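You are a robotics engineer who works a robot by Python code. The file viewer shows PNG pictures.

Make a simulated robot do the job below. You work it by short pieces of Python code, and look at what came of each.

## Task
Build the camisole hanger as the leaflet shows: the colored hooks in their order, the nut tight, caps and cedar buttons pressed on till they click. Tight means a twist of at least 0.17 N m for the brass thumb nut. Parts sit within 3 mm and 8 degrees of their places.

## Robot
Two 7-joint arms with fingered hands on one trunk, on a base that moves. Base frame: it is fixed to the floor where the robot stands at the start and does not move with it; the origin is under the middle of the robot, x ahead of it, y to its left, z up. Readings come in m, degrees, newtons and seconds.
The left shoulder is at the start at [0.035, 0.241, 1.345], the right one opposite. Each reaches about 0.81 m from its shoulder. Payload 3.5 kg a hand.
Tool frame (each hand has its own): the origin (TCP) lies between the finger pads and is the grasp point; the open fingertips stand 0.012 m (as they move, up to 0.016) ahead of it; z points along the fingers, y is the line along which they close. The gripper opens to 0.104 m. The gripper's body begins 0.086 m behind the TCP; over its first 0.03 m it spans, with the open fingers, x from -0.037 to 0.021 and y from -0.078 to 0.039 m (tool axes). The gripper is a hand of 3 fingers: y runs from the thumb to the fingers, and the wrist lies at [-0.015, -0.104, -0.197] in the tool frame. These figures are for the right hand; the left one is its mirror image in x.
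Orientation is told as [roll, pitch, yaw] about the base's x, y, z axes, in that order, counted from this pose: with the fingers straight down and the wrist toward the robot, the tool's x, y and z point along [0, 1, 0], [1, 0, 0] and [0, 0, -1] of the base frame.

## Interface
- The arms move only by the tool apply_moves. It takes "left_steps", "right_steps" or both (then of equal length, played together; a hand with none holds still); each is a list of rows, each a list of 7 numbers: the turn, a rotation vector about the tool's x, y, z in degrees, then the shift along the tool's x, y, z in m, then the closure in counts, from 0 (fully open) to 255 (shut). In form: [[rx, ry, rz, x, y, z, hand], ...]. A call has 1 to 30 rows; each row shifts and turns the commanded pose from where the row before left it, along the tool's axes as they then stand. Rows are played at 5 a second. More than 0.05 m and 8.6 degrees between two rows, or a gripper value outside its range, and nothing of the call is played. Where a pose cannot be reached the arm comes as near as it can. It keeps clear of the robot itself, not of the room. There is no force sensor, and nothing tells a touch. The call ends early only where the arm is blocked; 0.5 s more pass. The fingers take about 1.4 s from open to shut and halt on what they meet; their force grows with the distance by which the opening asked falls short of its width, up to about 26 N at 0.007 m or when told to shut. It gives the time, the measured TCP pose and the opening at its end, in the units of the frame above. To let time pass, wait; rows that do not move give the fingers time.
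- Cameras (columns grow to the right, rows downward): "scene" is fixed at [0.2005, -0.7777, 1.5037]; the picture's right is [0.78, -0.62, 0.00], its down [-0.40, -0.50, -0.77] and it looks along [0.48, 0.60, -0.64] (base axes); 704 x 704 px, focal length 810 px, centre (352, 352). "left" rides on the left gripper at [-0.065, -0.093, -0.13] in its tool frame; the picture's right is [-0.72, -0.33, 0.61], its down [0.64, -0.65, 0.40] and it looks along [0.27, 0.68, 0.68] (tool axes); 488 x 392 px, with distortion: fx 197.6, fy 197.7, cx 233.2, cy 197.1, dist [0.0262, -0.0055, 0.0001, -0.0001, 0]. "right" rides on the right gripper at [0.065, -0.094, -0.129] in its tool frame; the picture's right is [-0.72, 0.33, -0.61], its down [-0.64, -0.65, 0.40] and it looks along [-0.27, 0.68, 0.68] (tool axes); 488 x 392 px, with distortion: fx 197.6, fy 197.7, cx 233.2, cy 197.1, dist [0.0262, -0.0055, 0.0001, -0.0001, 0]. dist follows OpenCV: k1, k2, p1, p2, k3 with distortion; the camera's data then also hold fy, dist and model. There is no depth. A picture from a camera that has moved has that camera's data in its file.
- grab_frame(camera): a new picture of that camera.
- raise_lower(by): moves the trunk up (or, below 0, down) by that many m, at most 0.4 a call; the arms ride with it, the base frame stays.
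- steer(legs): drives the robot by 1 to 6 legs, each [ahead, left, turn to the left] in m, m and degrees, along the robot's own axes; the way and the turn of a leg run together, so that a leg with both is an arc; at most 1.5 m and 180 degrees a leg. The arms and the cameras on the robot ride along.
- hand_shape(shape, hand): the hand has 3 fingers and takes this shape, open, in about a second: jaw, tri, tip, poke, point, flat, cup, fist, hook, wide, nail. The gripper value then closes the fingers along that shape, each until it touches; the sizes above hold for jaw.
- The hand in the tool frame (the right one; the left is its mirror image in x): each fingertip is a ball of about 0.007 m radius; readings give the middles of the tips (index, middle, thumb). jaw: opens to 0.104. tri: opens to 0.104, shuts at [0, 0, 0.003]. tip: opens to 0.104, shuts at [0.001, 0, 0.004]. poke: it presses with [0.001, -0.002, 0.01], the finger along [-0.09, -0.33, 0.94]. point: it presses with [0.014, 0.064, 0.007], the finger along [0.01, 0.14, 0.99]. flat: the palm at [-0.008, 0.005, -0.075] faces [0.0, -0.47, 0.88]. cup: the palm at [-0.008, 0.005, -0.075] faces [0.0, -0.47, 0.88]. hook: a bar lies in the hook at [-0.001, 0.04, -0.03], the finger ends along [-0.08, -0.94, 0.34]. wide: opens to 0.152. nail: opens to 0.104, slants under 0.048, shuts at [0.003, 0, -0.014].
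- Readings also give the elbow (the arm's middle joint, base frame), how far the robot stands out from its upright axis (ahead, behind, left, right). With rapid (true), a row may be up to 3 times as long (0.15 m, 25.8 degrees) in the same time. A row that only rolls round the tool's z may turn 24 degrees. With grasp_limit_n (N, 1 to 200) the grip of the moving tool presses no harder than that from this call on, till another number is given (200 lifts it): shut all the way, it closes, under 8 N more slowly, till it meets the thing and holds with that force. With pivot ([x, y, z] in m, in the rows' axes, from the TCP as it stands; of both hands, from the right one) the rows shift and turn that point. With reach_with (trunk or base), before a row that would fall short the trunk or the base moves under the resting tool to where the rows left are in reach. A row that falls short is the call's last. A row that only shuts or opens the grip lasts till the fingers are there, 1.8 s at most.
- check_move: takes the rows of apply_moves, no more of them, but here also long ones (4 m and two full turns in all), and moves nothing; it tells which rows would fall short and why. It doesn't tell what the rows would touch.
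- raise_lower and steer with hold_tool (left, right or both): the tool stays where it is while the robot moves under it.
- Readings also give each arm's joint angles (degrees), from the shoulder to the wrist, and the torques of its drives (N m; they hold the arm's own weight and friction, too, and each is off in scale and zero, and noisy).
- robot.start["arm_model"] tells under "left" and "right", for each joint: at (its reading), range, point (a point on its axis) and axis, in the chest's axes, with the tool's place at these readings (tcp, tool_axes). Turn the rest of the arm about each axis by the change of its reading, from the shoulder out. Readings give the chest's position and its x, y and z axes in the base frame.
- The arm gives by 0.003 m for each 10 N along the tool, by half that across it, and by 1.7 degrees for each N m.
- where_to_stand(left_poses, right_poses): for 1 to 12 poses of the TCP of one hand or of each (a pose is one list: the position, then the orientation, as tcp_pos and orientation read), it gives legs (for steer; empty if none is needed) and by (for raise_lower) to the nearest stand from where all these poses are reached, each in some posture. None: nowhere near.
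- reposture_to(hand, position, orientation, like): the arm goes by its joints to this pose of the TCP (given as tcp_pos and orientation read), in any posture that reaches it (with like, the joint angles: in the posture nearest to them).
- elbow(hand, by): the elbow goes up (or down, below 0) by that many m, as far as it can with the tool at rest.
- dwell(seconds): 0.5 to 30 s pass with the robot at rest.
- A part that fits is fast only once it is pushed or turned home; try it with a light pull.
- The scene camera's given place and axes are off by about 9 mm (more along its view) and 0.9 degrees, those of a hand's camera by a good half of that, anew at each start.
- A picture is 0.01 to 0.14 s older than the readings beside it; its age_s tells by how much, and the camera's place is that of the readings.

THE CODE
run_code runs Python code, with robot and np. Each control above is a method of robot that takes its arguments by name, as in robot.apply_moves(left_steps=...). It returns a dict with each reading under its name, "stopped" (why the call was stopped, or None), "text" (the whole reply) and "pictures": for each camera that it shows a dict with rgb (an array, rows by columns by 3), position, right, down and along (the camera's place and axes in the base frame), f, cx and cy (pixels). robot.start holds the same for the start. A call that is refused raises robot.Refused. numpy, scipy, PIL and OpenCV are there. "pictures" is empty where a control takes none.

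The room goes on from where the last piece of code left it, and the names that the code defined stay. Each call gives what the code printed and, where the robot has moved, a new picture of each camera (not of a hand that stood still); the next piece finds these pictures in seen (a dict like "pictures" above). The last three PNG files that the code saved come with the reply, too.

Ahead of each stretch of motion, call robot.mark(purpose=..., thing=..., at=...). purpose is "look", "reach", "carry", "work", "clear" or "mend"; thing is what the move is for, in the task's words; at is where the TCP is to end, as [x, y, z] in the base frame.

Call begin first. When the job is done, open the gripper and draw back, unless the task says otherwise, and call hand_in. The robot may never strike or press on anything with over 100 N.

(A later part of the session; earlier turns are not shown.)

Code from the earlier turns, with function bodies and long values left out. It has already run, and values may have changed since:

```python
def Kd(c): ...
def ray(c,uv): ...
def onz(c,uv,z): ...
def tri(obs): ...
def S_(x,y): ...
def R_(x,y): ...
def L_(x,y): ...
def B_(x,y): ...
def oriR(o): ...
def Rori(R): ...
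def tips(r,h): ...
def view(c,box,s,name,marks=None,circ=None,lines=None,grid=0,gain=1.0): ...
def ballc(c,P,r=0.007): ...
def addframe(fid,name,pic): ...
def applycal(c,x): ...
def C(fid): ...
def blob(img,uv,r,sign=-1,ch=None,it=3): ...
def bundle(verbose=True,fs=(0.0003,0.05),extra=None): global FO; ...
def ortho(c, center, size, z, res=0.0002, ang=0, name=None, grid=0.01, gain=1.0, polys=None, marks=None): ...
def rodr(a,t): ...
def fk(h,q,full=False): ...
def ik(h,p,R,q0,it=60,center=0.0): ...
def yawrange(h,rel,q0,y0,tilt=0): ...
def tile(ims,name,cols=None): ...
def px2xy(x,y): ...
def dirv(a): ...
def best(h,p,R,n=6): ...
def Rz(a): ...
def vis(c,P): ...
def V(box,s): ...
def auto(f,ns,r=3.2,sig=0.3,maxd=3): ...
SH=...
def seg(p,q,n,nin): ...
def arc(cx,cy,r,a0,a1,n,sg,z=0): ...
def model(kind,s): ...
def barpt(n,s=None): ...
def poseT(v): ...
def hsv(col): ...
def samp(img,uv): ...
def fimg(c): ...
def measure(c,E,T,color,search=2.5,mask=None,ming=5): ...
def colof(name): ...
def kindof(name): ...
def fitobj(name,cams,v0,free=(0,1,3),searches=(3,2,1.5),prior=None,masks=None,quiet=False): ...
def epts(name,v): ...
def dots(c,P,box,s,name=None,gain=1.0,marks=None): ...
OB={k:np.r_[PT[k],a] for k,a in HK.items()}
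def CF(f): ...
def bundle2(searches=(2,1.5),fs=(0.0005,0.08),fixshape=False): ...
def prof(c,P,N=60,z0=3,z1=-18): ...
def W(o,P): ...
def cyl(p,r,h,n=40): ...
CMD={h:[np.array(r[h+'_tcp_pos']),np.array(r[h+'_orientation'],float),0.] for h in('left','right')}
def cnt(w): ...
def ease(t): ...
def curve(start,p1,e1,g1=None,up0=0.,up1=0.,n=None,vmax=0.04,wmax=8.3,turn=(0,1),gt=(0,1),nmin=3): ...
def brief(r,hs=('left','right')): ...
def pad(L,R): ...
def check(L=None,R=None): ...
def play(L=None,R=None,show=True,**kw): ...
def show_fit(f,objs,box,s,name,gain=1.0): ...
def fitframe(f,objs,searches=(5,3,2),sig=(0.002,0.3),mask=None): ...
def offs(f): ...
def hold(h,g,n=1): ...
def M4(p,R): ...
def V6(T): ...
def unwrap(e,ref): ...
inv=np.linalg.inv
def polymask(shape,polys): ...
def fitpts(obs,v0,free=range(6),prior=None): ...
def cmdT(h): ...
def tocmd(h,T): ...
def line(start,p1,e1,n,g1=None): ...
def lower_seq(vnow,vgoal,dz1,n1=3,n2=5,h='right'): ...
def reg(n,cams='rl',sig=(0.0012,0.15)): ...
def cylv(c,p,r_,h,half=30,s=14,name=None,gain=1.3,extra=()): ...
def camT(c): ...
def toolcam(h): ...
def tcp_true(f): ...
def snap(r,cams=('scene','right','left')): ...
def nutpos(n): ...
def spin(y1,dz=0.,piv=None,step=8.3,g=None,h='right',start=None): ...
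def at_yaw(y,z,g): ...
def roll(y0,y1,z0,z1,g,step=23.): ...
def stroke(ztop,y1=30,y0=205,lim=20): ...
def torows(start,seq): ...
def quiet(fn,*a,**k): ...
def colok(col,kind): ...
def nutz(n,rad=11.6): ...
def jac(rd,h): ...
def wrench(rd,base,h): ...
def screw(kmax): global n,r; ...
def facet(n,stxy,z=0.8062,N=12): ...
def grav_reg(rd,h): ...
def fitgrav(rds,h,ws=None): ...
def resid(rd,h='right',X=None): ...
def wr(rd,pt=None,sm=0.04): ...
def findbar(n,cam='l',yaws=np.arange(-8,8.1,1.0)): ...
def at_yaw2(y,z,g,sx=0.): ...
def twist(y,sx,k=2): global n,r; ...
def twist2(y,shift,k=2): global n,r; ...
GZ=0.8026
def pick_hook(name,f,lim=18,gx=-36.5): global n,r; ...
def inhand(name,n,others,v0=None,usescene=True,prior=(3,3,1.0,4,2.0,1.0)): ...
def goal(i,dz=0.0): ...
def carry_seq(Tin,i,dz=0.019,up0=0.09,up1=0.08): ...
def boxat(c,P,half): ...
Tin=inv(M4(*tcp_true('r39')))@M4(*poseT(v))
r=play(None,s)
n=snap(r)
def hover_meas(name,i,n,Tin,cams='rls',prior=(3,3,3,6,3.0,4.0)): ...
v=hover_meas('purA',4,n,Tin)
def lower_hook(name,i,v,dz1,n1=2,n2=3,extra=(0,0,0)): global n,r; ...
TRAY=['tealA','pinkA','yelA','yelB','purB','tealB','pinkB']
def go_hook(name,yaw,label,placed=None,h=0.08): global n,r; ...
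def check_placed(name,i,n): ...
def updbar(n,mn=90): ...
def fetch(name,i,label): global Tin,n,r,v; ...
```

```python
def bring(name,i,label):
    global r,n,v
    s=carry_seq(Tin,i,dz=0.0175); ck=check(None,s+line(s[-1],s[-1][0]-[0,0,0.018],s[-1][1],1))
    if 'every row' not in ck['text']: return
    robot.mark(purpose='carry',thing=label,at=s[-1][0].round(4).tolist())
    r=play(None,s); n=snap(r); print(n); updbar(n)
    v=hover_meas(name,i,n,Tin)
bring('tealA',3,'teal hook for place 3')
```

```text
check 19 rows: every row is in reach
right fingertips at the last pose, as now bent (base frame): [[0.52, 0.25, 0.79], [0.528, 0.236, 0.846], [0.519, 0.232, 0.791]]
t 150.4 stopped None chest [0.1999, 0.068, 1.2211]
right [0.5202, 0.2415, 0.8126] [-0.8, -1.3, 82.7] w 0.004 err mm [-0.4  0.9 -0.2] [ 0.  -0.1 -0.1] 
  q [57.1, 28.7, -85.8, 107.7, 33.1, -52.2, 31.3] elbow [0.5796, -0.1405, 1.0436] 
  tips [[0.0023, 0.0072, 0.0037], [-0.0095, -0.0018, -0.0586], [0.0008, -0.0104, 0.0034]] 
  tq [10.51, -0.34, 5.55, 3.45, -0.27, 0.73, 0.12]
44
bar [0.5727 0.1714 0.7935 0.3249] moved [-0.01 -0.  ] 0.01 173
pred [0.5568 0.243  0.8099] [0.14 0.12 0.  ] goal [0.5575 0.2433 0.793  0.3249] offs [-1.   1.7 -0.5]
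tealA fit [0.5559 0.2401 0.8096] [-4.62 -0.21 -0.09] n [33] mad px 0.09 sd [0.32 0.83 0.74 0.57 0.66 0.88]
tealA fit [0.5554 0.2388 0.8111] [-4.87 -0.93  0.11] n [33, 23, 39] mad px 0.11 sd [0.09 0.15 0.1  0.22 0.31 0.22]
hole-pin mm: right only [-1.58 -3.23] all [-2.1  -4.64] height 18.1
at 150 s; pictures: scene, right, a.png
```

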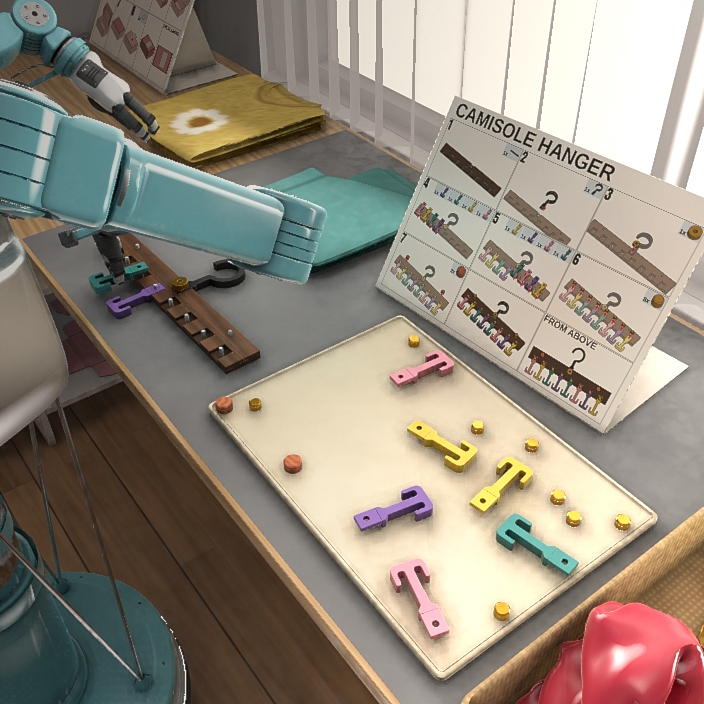

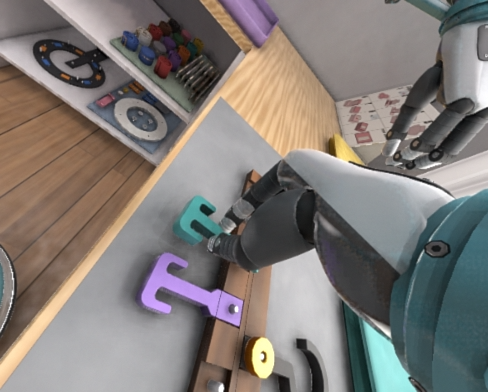

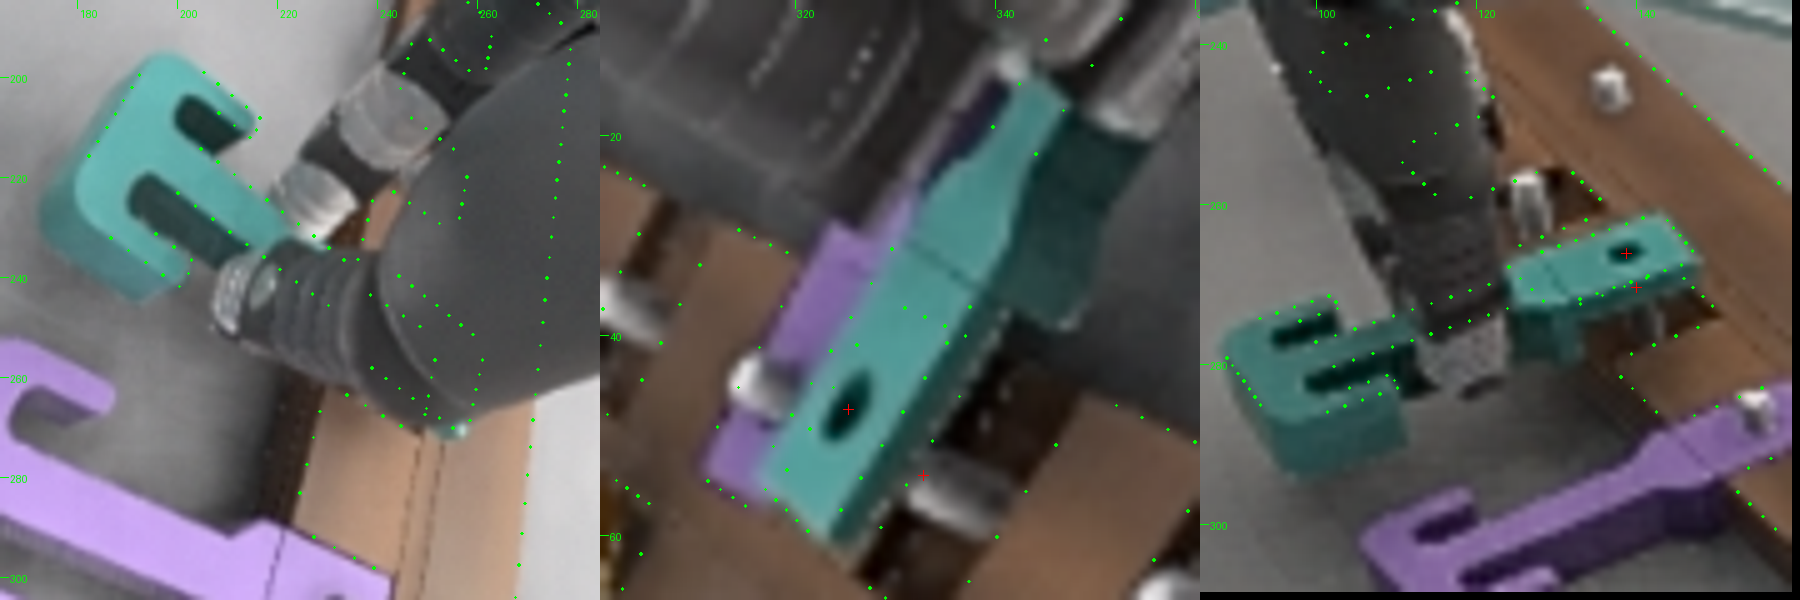

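```python
def align(name,i,dz=0.0137,n1=2):
    global r,n,v,Tin
    Tin=inv(M4(*tcp_true('r%d'%n)))@M4(*poseT(v))
    T=M4(*poseT(goal(i,dz)))@inv(M4(*poseT(v)))@cmdT('right'); p,e=tocmd('right',T)
    r=play(None,line(CMD['right'],p,e,n1),show=False); n=snap(r); print(n,r['right_fingertips'],r['right_grip_width'],wr(r)[0]); updbar(n)
    v=hover_meas(name,i,n,Tin)
def herr(i):
    p,R=poseT(v); return (p+R@[0,0,-0.0045]-goal(i)[:3])[:2]
align('tealA',3)
if np.linalg.norm(herr(3))<0.00045: w=lower_hook('tealA',3,v,0.0125,n1=1,n2=4)
```

```text
45 [[0.0023, 0.0072, 0.0037], [-0.0095, -0.0018, -0.0586], [0.0025, -0.0094, 0.0029]] 0.004 [-0.08 -0.85 -0.66  0.    0.02  0.05]
bar [0.5727 0.1714 0.7935 0.3184] moved [0.01 0.02] -0.01 168
pred [0.558  0.2433 0.8064] [ 0.17  0.06 -0.12] goal [0.5575 0.2433 0.793  0.3184] offs [-0.6  1.7 -0.8]
tealA fit [0.5581 0.243  0.806 ] [-1.01  0.4  -0.6 ] n [34] mad px 0.08 sd [0.27 0.84 0.77 0.59 0.7  0.91]
tealA fit [0.5578 0.2428 0.8066] [-0.5   0.11 -0.16] n [34, 23, 41] mad px 0.1 sd [0.09 0.15 0.1  0.23 0.31 0.22]
hole-pin mm: right only [ 0.66 -0.37] all [ 0.37 -0.54] height 13.6
at 151 s; pictures: scene, right, a.png
```

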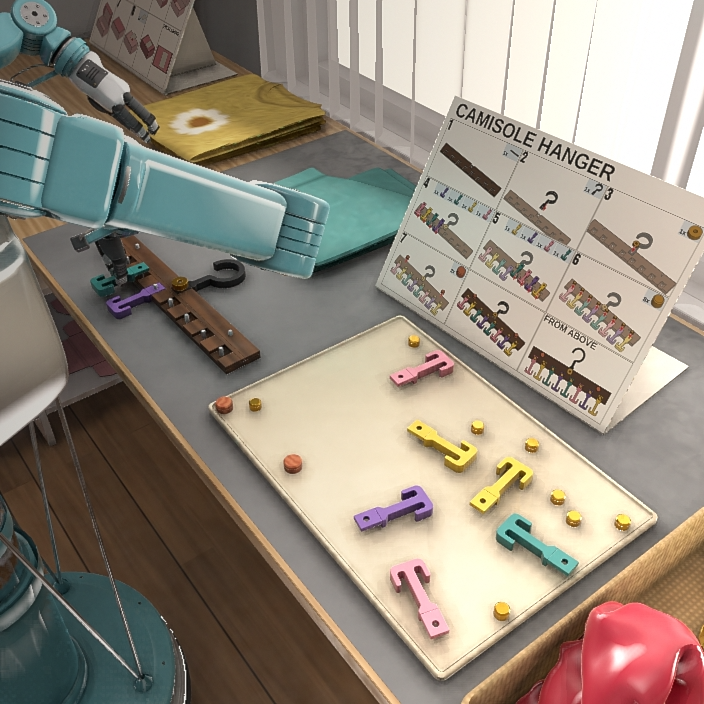

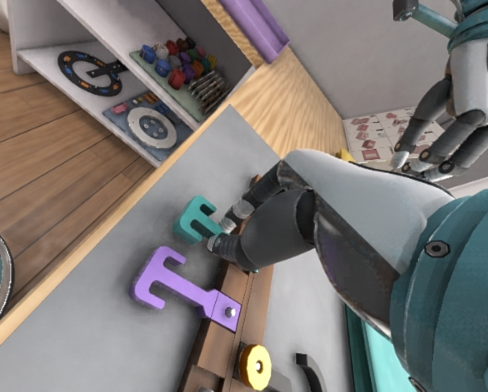

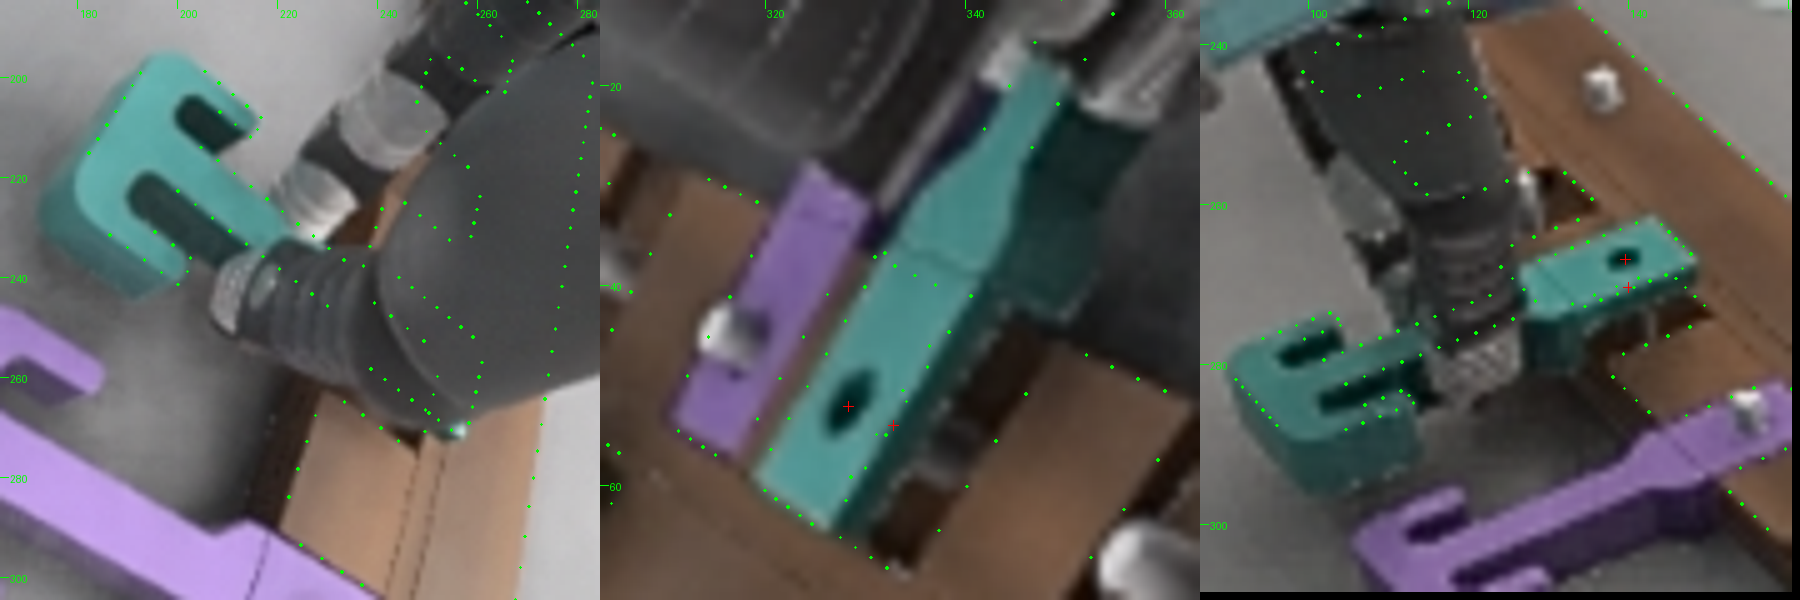

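```python
def insert(name,i,extra=(0,0.0002,0)):
    global r,n,v,Tin,w
    Tin=inv(M4(*tcp_true('r%d'%n)))@M4(*poseT(v))
    g=goal(i,0.0085); g[:3]+=extra; h0=v[2]-goal(i)[2]
    s=lower_seq(v,g,max(h0-0.0005,0.0125)-0.0085,n1=1,n2=2)
    r=play(None,s,show=False); n=snap(r); print(n,wr(r)[0]); quiet(updbar,n)
    v=hover_meas(name,i,n,Tin)
    if v[2]-goal(i)[2]<0.0103 and np.linalg.norm(herr(i))<0.0012:
        w=lower_hook(name,i,v,0.006,n1=1,n2=2); return True
    print('not entered'); return False
insert('tealA',3)
```

```text
46 [0.26 0.65 1.27 0.   0.01 0.06]
pred [0.5574 0.2436 0.8015] [ 0.48 -0.23  0.18] goal [0.5575 0.2433 0.793  0.3104] offs [-0.7  1.6 -0.7]
tealA fit [0.5573 0.2427 0.8011] [-0.61 -0.46  0.34] n [35] mad px 0.1 sd [0.25 0.82 0.75 0.55 0.65 0.86]
tealA fit [0.5574 0.2433 0.8012] [-0.17 -0.06  0.1 ] n [35, 23, 42] mad px 0.08 sd [0.08 0.15 0.1  0.21 0.31 0.21]
hole-pin mm: right only [-0.16 -0.62] all [-0.15 -0.02] height 8.2
t 153.0 stopped None chest [0.1999, 0.068, 1.2211]
right [0.522, 0.2441, 0.795] [-0.5, -1.9, 89.2] w 0.004 err mm [-0.5  2.2 -0.2] [-0.2  0.3 -0.1] 
  q [58.3, 28.6, -88.4, 102.9, 39.0, -44.6, 22.0] elbow [0.5833, -0.137, 1.0455] 
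  tips [[0.0023, 0.0072, 0.0037], [-0.0095, -0.0018, -0.0586], [0.0025, -0.0094, 0.0029]] 
  tq [10.65, -0.51, 5.43, 3.21, -0.16, 0.77, 0.11]
47 wrench [0.04 0.59 0.8  0.   0.   0.03]
tealA fit [0.5573 0.2438 0.7935] [ 0.57 -0.04  0.2 ] n [35, 23, 36] mad px 0.09 sd [0.08 0.17 0.12 0.22 0.33 0.21]
seated err mm [-0.24  0.43  0.48] [ 0.26 -0.04  0.2 ]
at 153 s; pictures: scene, right, a.png
```

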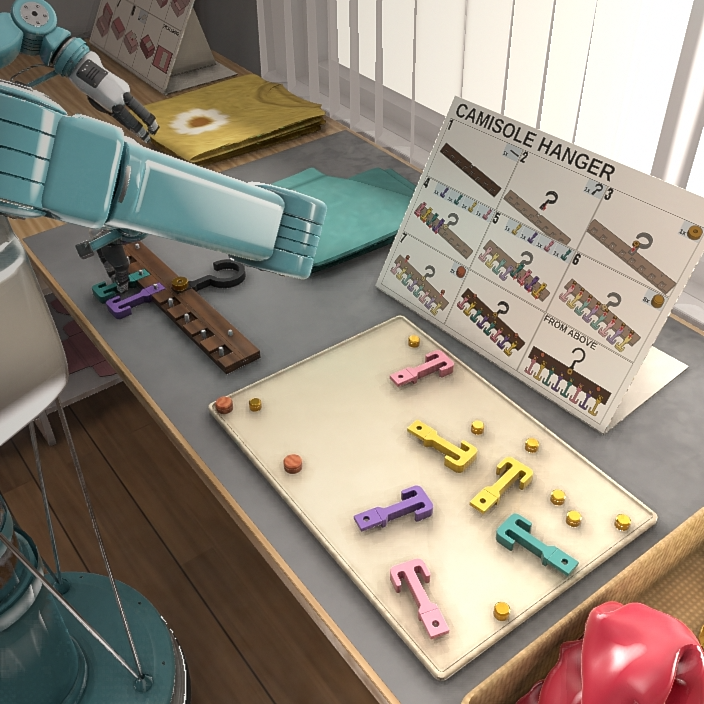

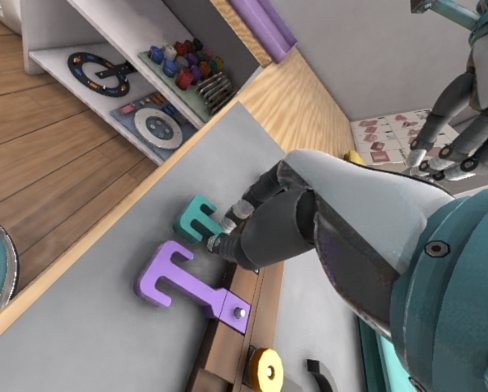

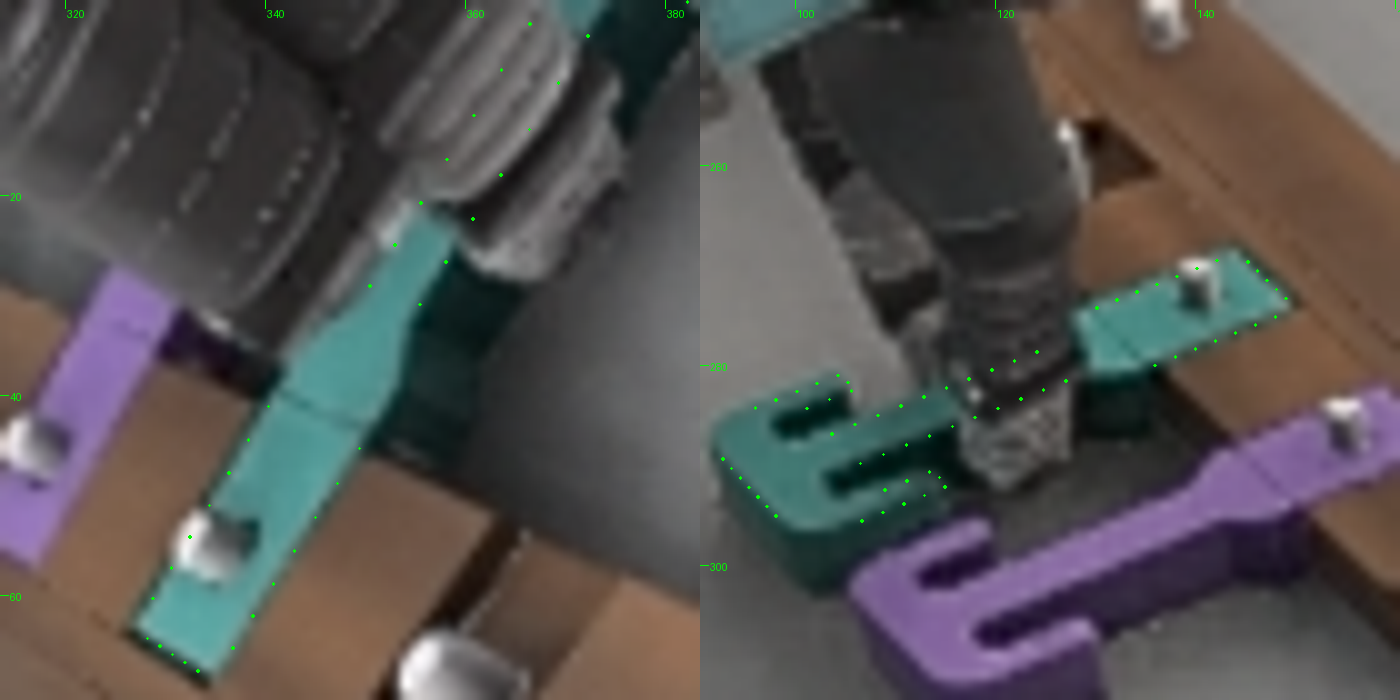

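```python
import inspect
from PIL import Image
Image.fromarray(seen['scene']['rgb']).save('a.png') if 'scene' in seen else None
```

```text
at 153 s; pictures: a.png
```

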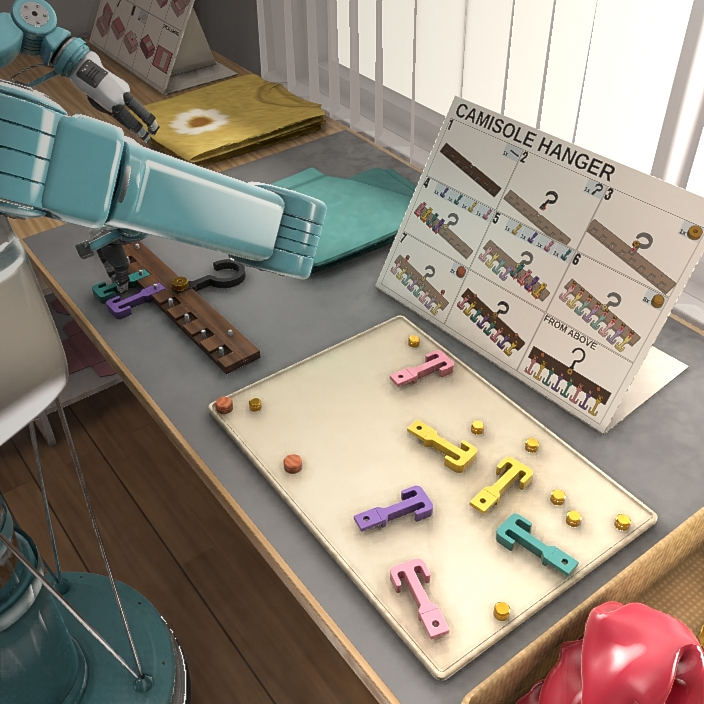

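```python
for name,yaw in [('yelA',190),('pinkA',-97),('pinkA',263),('yelB',-81),('yelB',279),('purB',-103),('purB',257),('pinkB',-17),('tealB',8)]:
    g=W(name,(-36.5,0,0))[0]; yw=unwrap([0,0,OB[name][3]+90],yaw)[2]
    s=curve([CMD['right'][0],CMD['right'][1],cnt(0.022)],[g[0]+0.0008,g[1]-0.0012,0.827],yw,up0=0.08,up1=0.06,turn=(0.12,0.92),nmin=10,vmax=0.045)
    print(name,round(yw,1),g.round(3),end=' ')
    ck=check(None,s+line(s[-1],s[-1][0]-[0,0,0.026],s[-1][1],1))
print(ck.keys())
```

```text
yelA 190.4 [ 0.676 -0.318  0.801] check 27 rows: every row is in reach
right fingertips at the last pose, as now bent (base frame): [[0.668, -0.322, 0.797], [0.676, -0.309, 0.859], [0.686, -0.319, 0.798]]
pinkA -96.7 [ 0.749 -0.201  0.801] check 34 rows: every row is in reach
right fingertips at the last pose, as now bent (base frame): [[0.75, -0.21, 0.797], [0.74, -0.198, 0.859], [0.752, -0.192, 0.798]]
pinkA 263.3 [ 0.749 -0.201  0.801] check 32 rows: every row is in reach
right fingertips at the last pose, as now bent (base frame): [[0.75, -0.209, 0.797], [0.74, -0.198, 0.859], [0.752, -0.192, 0.798]]
yelB -81.0 [ 0.686 -0.406  0.801] check 32 rows: right hand would fall short: row 15 (row 15: joint 4 at its end (1 is at the shoulder); short by 0.043 m and 8.0 degrees; another posture of the arm reaches the last pose; with reach_with the robot looks for a place from which the rows are in reach)
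right fingertips at the last pose, as now bent (base frame): [[0.688, -0.413, 0.797], [0.676, -0.405, 0.859], [0.685, -0.396, 0.798]]
yelB 279.0 [ 0.686 -0.406  0.801] check 35 rows: every row is in reach
right fingertips at the last pose, as now bent (base frame): [[0.688, -0.414, 0.797], [0.676, -0.405, 0.859], [0.685, -0.396, 0.798]]
purB -103.0 [ 0.569 -0.358  0.801] check 36 rows: right hand would fall short: row 13, 14, 15, 16, 17, 18, 19, 20, 21, 22, 23, 24, 25, 26, 27, 28, 29 (row 13: joint 4 at its end (1 is at the shoulder); short by 0.015 m and 4.0 degrees; another posture of the arm reaches the last pose; with reach_with the robot looks for a place from which the rows are in reach)
right fingertips at the last pose, as now bent (base frame): [[0.568, -0.366, 0.797], [0.56, -0.354, 0.859], [0.572, -0.349, 0.798]]
purB 257.0 [ 0.569 -0.358  0.801] check 31 rows: every row is in reach
right fingertips at the last pose, as now bent (base frame): [[0.568, -0.366, 0.797], [0.559, -0.354, 0.859], [0.572, -0.349, 0.798]]
pinkB -17.5 [ 0.518 -0.457  0.801] check 32 rows: right hand would fall short: row 12, 13, 14, 15, 16, 17, 18, 19, 20, 21, 22, 23, 24, 25, 26, 27, 28, 29, 30 (row 12: joint 4 at its end (1 is at the shoulder); short by 0.04 m and 5.0 degrees; another posture of the arm reaches the last pose; with reach_with the robot looks for a place from which the rows are in reach)
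right fingertips at the last pose, as now bent (base frame): [[0.525, -0.457, 0.797], [0.512, -0.464, 0.859], [0.508, -0.451, 0.798]]
tealB 8.3 [ 0.654 -0.485  0.801] check 34 rows: every row is in reach
right fingertips at the last pose, as now bent (base frame): [[0.661, -0.482, 0.797], [0.652, -0.494, 0.859], [0.643, -0.485, 0.798]]
dict_keys(['stopped', 'text', 'every row is in reach', 'right fingertips at the last pose, as now bent (base frame)', 'pictures'])
at 153 s; pictures: scene
```

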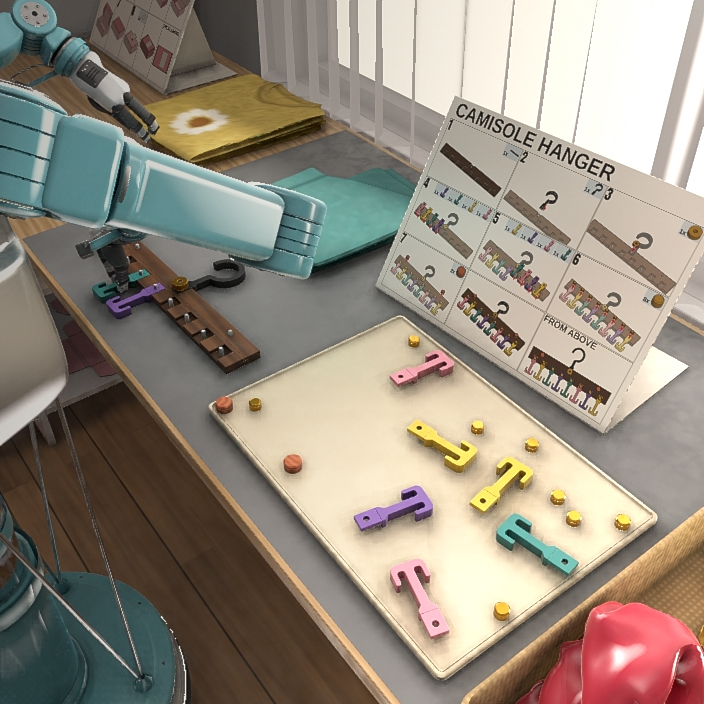

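```python
c=C('s%d'%n)
A=onz(c,np.array([[377,287],[607,432.]]),0.782); print(A.round(3))
# top-left corner: must be perpendicular to the foot line through A[0]
d=(A[1]-A[0]); d/=np.linalg.norm(d); rv=ray(c,np.array([[456,97.]]))[0]
t=((A[0]-c['position'])@d)/(rv@d); Ptl=c['position']+t*rv; print('top left',Ptl.round(3),'width',np.linalg.norm(A[1]-A[0]),'height',np.linalg.norm(Ptl-A[0]))
LEAF=(A,Ptl)
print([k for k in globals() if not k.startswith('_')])
print(robot.start['arm_model']['right'])
```

```text
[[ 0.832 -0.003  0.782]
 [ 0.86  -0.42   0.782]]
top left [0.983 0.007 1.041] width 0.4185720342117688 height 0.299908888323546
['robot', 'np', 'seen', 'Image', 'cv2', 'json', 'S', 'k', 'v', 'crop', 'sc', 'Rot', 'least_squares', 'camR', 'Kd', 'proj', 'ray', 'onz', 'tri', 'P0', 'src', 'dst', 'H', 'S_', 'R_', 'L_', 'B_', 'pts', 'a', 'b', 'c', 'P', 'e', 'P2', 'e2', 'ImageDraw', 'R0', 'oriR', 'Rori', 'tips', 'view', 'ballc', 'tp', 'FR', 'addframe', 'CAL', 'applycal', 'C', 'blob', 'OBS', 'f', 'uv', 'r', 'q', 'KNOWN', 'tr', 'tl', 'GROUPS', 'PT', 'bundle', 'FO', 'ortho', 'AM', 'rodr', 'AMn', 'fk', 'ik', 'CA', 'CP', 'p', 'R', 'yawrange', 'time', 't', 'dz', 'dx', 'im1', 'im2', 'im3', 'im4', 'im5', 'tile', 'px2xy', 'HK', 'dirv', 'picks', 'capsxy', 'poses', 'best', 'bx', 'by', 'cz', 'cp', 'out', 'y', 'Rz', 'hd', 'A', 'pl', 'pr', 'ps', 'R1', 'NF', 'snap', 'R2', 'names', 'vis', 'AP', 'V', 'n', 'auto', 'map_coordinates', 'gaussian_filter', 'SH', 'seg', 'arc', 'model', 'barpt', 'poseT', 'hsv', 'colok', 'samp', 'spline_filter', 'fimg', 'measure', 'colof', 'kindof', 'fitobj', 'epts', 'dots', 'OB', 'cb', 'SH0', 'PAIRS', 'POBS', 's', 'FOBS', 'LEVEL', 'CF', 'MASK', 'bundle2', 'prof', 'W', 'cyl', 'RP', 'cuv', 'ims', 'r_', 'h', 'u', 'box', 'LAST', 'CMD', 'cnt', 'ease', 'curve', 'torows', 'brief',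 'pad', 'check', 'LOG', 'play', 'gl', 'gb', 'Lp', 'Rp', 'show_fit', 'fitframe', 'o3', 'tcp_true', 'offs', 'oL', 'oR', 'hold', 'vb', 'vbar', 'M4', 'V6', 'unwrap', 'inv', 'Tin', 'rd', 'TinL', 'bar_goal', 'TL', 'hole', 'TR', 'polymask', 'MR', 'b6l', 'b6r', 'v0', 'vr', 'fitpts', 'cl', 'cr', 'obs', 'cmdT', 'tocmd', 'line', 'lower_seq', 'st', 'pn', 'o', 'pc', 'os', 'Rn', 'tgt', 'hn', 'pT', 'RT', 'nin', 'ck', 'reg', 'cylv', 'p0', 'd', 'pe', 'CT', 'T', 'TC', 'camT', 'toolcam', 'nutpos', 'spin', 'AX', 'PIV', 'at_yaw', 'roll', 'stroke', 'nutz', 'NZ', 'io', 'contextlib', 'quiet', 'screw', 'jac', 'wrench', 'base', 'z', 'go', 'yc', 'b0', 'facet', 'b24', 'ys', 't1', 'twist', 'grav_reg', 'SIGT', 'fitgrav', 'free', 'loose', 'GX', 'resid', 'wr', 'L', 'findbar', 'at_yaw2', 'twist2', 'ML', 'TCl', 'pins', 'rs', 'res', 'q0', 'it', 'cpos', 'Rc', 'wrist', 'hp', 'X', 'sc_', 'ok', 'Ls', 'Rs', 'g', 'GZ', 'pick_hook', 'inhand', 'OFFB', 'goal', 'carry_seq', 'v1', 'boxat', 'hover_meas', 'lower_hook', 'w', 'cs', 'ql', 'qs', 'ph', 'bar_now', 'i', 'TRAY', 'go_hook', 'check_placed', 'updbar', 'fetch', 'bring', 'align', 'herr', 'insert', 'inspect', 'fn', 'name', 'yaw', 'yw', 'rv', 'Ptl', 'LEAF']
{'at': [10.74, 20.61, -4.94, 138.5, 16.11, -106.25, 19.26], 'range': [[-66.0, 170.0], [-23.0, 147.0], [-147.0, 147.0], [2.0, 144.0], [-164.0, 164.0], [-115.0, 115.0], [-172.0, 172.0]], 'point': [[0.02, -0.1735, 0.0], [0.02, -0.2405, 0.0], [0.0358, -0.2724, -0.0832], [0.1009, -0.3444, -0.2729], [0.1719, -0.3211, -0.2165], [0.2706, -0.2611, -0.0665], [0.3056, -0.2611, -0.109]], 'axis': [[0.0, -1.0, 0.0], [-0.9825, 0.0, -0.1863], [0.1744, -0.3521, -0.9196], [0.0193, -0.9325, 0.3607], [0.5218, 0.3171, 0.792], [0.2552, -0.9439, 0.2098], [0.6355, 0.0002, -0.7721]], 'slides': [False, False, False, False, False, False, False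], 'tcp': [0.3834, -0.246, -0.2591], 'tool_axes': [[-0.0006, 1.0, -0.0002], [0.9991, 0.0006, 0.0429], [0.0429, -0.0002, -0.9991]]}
at 153 s; pictures: none, as the robot has not moved
```

```python
ok=go_hook('yelA',190,'yellow hook (place 2)','teal hook (place 3)')
if ok:
    updbar(n); check_placed('tealA',3,n)
    print(OB['yelA'])
    dots(CF('r%d'%n),epts('yelA',OB['yelA']),(150,150,320,320),6,'a.png',gain=1.2)
```

```text
check 27 rows: every row is in reach
right fingertips at the last pose, as now bent (base frame): [[0.668, -0.322, 0.797], [0.676, -0.309, 0.859], [0.686, -0.319, 0.798]]
t 160.2 stopped None chest [0.1999, 0.0681, 1.2211]
right [0.6762, -0.3192, 0.8261] [0.0, 0.2, -169.6] w 0.0204 err mm [-0.9  0.1 -0.9] [ 0.  -0.2 -0. ] 
  q [69.0, 75.6, -94.5, 70.1, 101.1, -94.5, -170.6] elbow [0.541, -0.3449, 1.1705] 
  tips [[0.0001, 0.0181, 0.0044], [-0.0078, -0.004, -0.0464], [0.0006, -0.0192, 0.003]] 
  tq [7.68, 5.58, 4.47, -0.02, -0.06, -0.64, 0.09]
48
r48 frame corr cam [ 0.54  0.61  0.24  0.01 -0.02  0.02] world mm [-0.1   0.84 -0.08] n 306 mad 0.14
offs (array([-0.00116971,  0.0011681 , -0.00056264]), array([ 0.07595553,  0.16122715, -0.02167975]))
yelA fit [ 0.6698 -0.2825  0.8009] [100.4] n [41] mad px 0.13 sd [0.33 0.18 0.36]
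bar fit [0.5727 0.1713 0.7935] [0.32] n [211] mad px 0.08 sd [0.05 0.1  0.02]
bar fit [0.5728 0.1709 0.7935] [0.34] n [202] mad px 0.11 sd [0.04 0.07 0.02]
bar [0.5727 0.1713 0.7935 0.324 ] moved [-0.04 -0.05] 0.01 213
tealA fit [0.5575 0.2425 0.7934] [-1.05  0.85 -0.24] n [30, 59] mad px 0.09 sd [0.11 0.16 0.11 0.26 0.39 0.18]
placed 3 err mm [ 0.03 -0.77  0.42] [-1.38  0.85 -0.24]
[  0.66968108  -0.28217176   0.80090432 100.40092776]
at 160 s; pictures: scene, right, a.png
```

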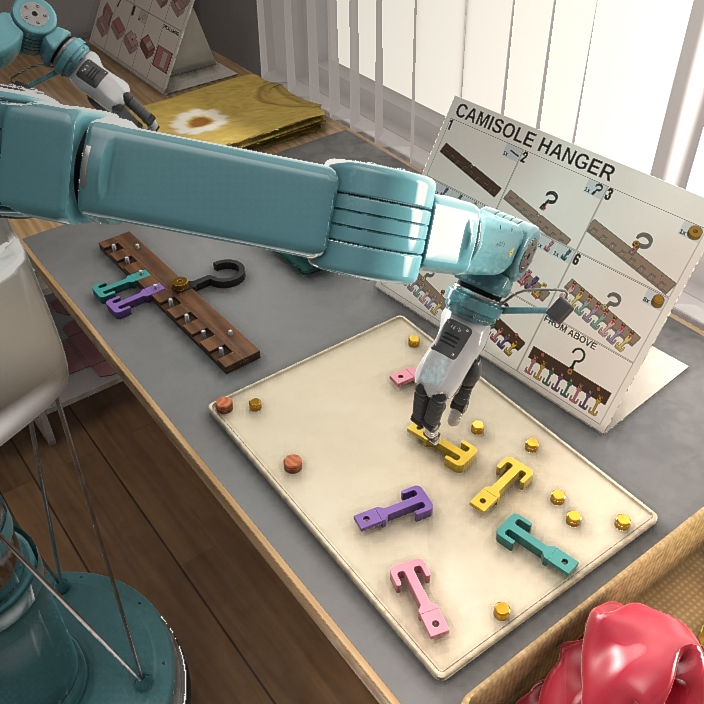

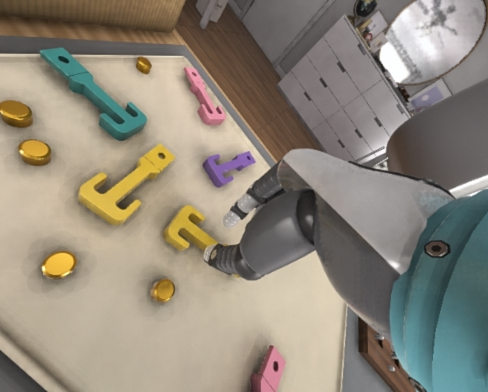

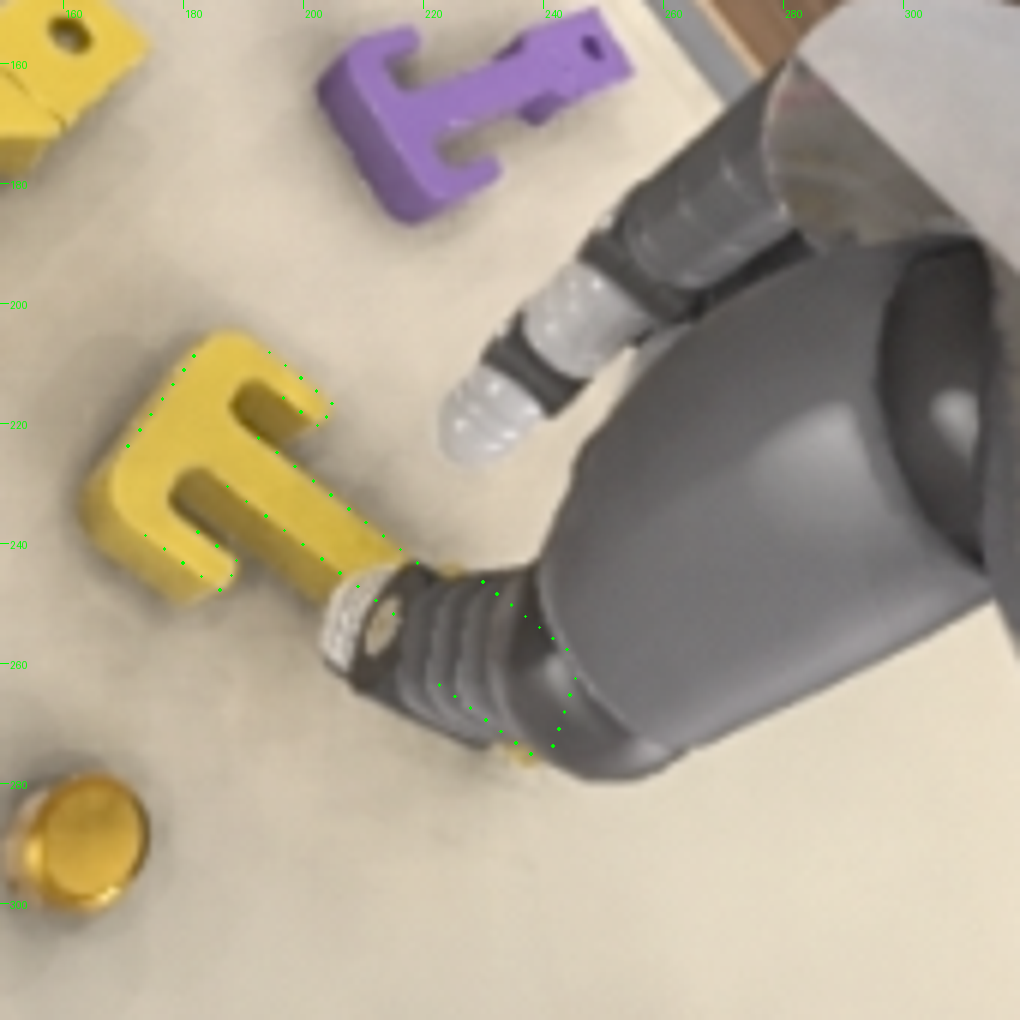

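```python
fetch('yelA',2,'yellow hook (place 2)')
```

```text
t 162.5 stopped None chest [0.1999, 0.068, 1.2211]
right [0.6748, -0.3186, 0.8018] [-0.1, 0.2, -169.6] w 0.0052 err mm [-1.7  0.5 -1.2] [ 0.1 -0.3 -0. ] 
  q [66.0, 72.9, -94.9, 66.5, 101.7, -91.5, -172.1] elbow [0.5503, -0.3356, 1.1552] 
  tips [[0.0032, 0.0075, 0.0045], [-0.008, -0.0038, -0.0497], [-0.0001, -0.0122, 0.003]] 
  tq [6.9, 5.3, 3.82, -0.52, 0.0, -0.47, 0.1]
49 wrench [-0.18  0.47  1.84  0.    0.    0.01]
r49 frame corr cam [ 0.39  0.36 -0.69 -0.   -0.02  0.1 ] world mm [0.51 0.43 0.57] n 263 mad 0.15
yelA fit [ 0.6663 -0.2839  0.8004] [107.9   -1.83   1.45] n [40, 42] mad px 0.13 sd [0.3  0.13 0.36 0.32 0.33 0.37]
tcp [ 0.6754 -0.3184  0.8029] in hand [-35.51  -2.73  -2.43] [-172.44   -1.69    1.37]
check 29 rows: every row is in reach
right fingertips at the last pose, as now bent (base frame): [[0.52, 0.3, 0.79], [0.528, 0.286, 0.843], [0.52, 0.281, 0.79]]
t 168.5 stopped None chest [0.1997, 0.068, 1.2217]
right [0.5207, 0.2929, 0.8108] [-1.1, -1.5, 82.6] w 0.0042 err mm [-1.2  1.8 -1.2] [-0.3  0.1 -0.2] 
  q [62.2, 19.5, -89.5, 97.5, 35.0, -50.1, 33.5] elbow [0.5781, -0.0854, 1.0515] 
  tips [[0.0026, 0.0062, 0.0046], [-0.0083, -0.0024, -0.0575], [0.001, -0.0106, 0.0018]] 
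  tq [11.27, -0.61, 5.54, 2.79, -0.28, 0.7, 0.06]
50
bar [0.5727 0.1714 0.7935 0.3321] moved [-0.    0.04] 0.01 187
pred [0.5558 0.292  0.8105] [ 0.17 -0.29  0.04] goal [0.5572 0.2913 0.793  0.3321] offs [-1.7  2.7  0.1]
yelA fit [0.5557 0.2867 0.8102] [-8.89 -2.68 -0.29] n [37] mad px 0.1 sd [0.32 0.74 0.72 0.46 0.63 0.82]
yelA fit [0.5559 0.2868 0.8114] [-9.11 -2.33 -1.96] n [36, 21, 47] mad px 0.09 sd [0.07 0.13 0.1  0.2  0.29 0.21]
hole-pin mm: right only [-1.43 -4.69] all [-1.12 -4.8 ] height 18.4
at 169 s; pictures: scene, right, a.png
```

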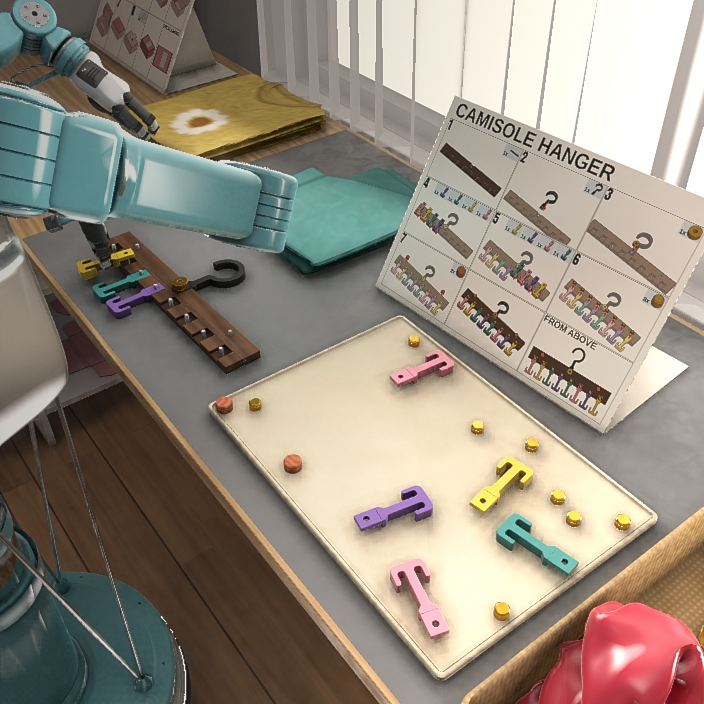

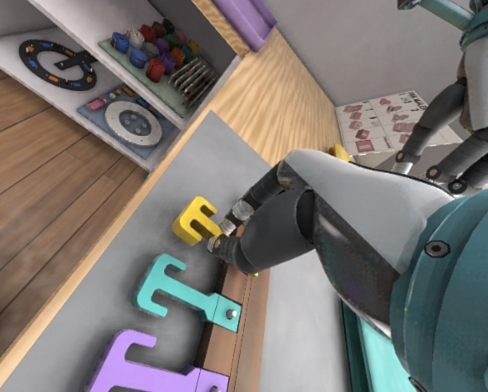

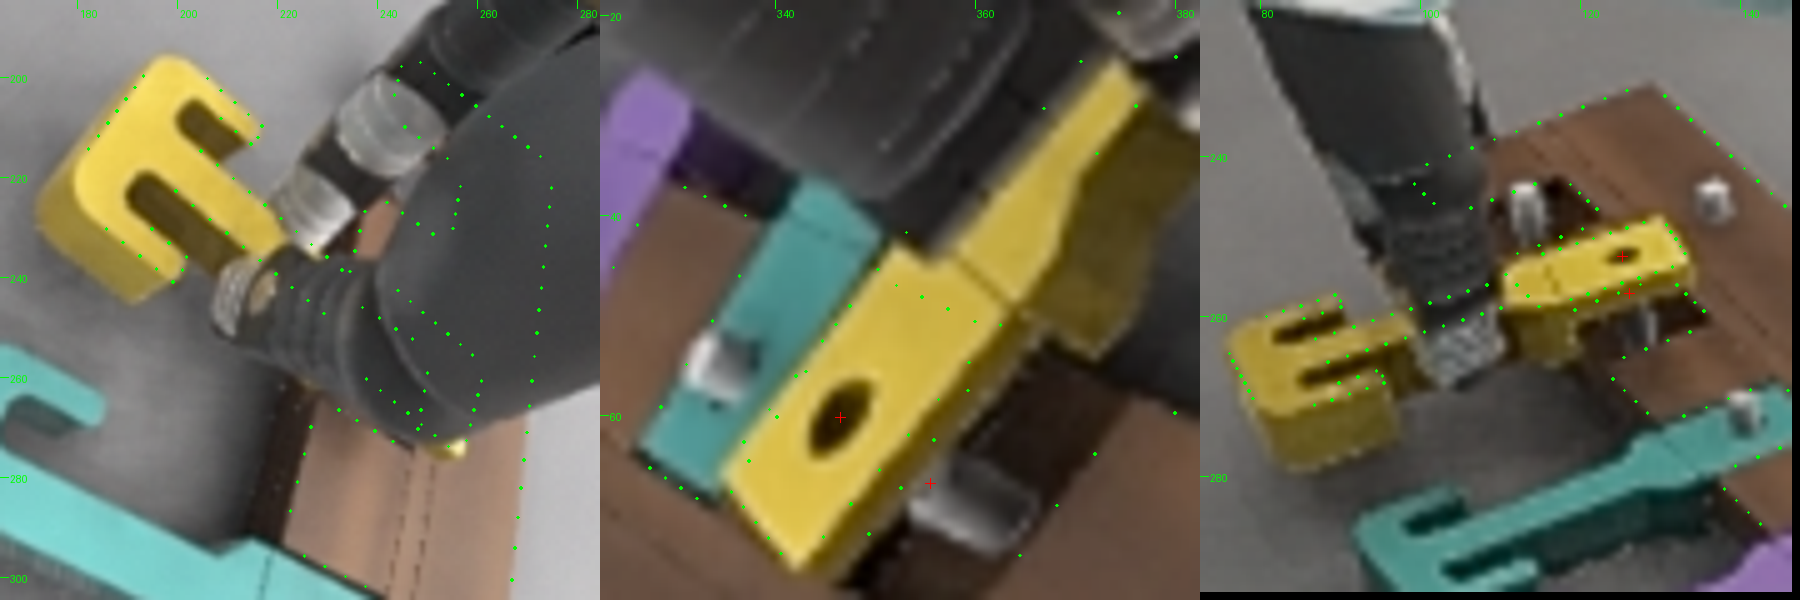

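```python
robot.mark(purpose='carry',thing='yellow hook (place 2)',at=np.r_[W('bar',barpt('pin2'))[0][:2]-[0.035,0],0.795].round(4).tolist())
align('yelA',2)
```

```text
51 [[0.0026, 0.0062, 0.0046], [-0.0083, -0.0024, -0.0575], [0.001, -0.0106, 0.0018]] 0.0042 [ 0.28 -1.85 -1.86  0.    0.   -0.05]
bar [0.5727 0.1713 0.7935 0.3317] moved [-0.01 -0.04] -0.0 187
pred [0.5584 0.2916 0.8057] [ 0.42  0.54 -0.13] goal [0.5572 0.2913 0.793  0.3317] offs [-0.8  2.6 -0.8]
yelA fit [0.5581 0.2912 0.8056] [0.66 0.19 0.64] n [37] mad px 0.09 sd [0.19 0.74 0.62 0.47 0.58 0.81]
yelA fit [0.5584 0.2916 0.8058] [ 0.58  0.54 -0.14] n [36, 24, 53] mad px 0.14 sd [0.09 0.14 0.11 0.21 0.28 0.2 ]
hole-pin mm: right only [ 0.93 -0.12] all [1.27 0.35] height 12.8
at 169 s; pictures: scene, right, a.png
```

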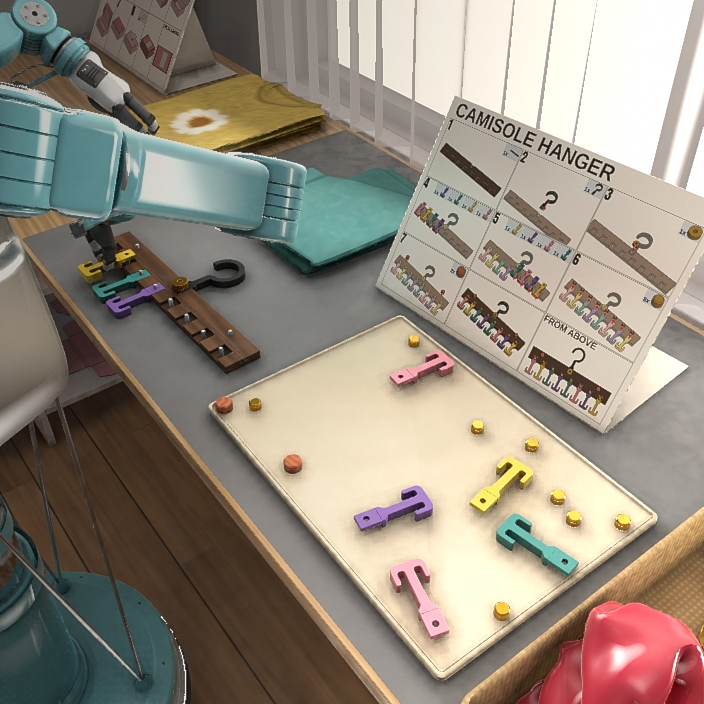

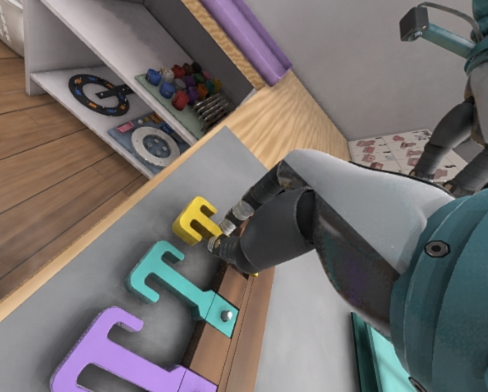

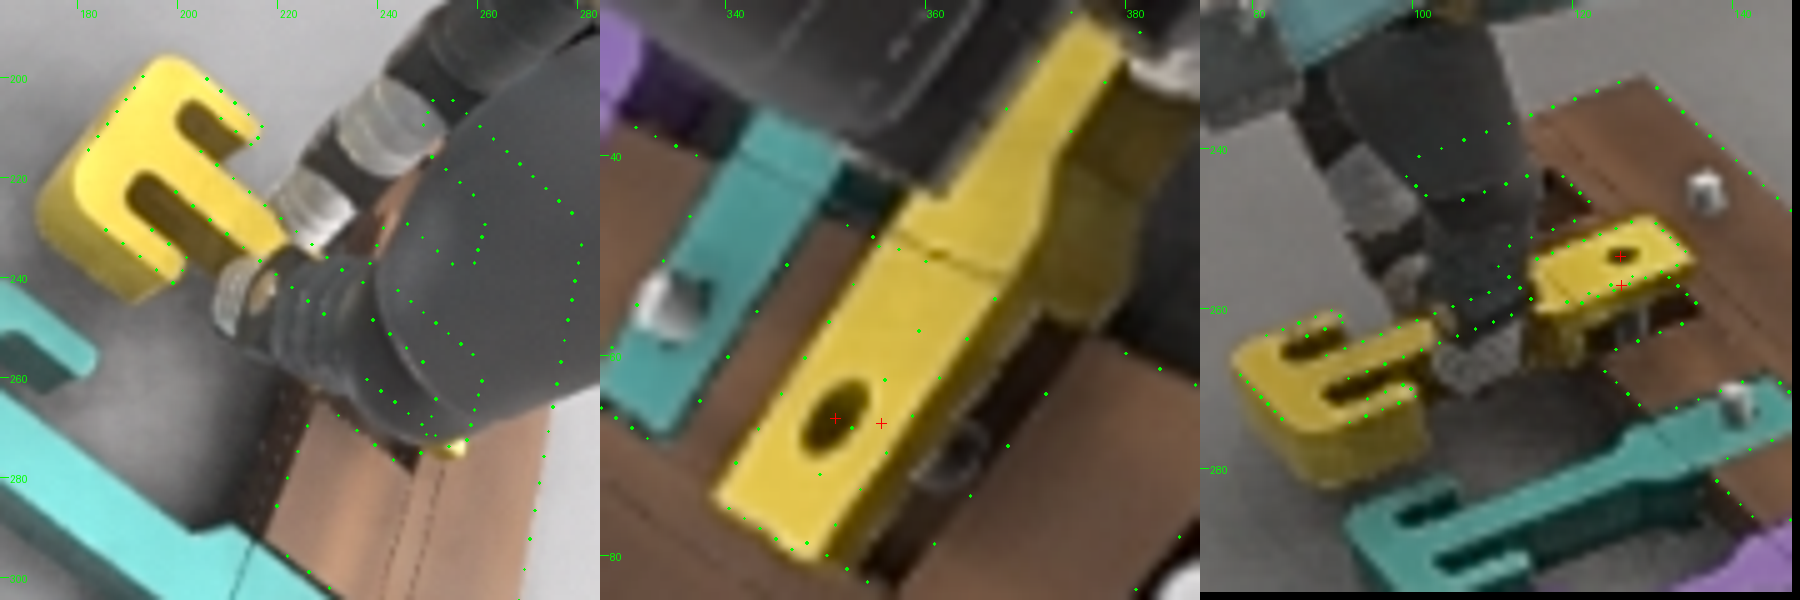

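```python
print(insert('yelA',2))
```

```text
52 [ 0.04  0.05  0.41 -0.    0.01  0.04]
pred [0.5563 0.2911 0.8019] [ 0.05 -0.33  0.04] goal [0.557  0.2913 0.793  0.3568] offs [-1.7  2.3 -0.4]
yelA fit [0.556  0.2902 0.8017] [ 0.43 -1.25  1.53] n [36] mad px 0.13 sd [0.23 0.85 0.66 0.51 0.64 0.95]
yelA fit [0.5564 0.2916 0.8019] [ 0.85 -0.58  0.1 ] n [35, 23, 53] mad px 0.12 sd [0.08 0.13 0.11 0.2  0.28 0.2 ]
hole-pin mm: right only [-0.99 -1.06] all [-0.53  0.32] height 8.9
t 171.2 stopped None chest [0.1997, 0.0679, 1.2217]
right [0.5219, 0.2922, 0.7952] [0.9, -4.3, 91.5] w 0.0042 err mm [-0.3  2.2 -0.3] [0.  0.1 0.1] 
  q [63.4, 21.2, -92.8, 92.6, 45.8, -37.4, 19.3] elbow [0.5846, -0.0971, 1.0547] 
  tips [[0.0026, 0.0062, 0.0046], [-0.0083, -0.0024, -0.0575], [0.001, -0.0106, 0.0018]] 
  tq [11.63, -1.31, 5.7, 2.84, -0.14, 0.75, 0.14]
53 wrench [-0.04  0.44  0.73 -0.    0.   -0.01]
yelA fit [0.5572 0.2908 0.7934] [ 0.63  0.21 -0.08] n [35, 25, 52] mad px 0.11 sd [0.09 0.13 0.11 0.18 0.28 0.18]
seated err mm [ 0.22 -0.42  0.44] [ 0.27  0.21 -0.08]
True
at 171 s; pictures: scene, right, a.png
```

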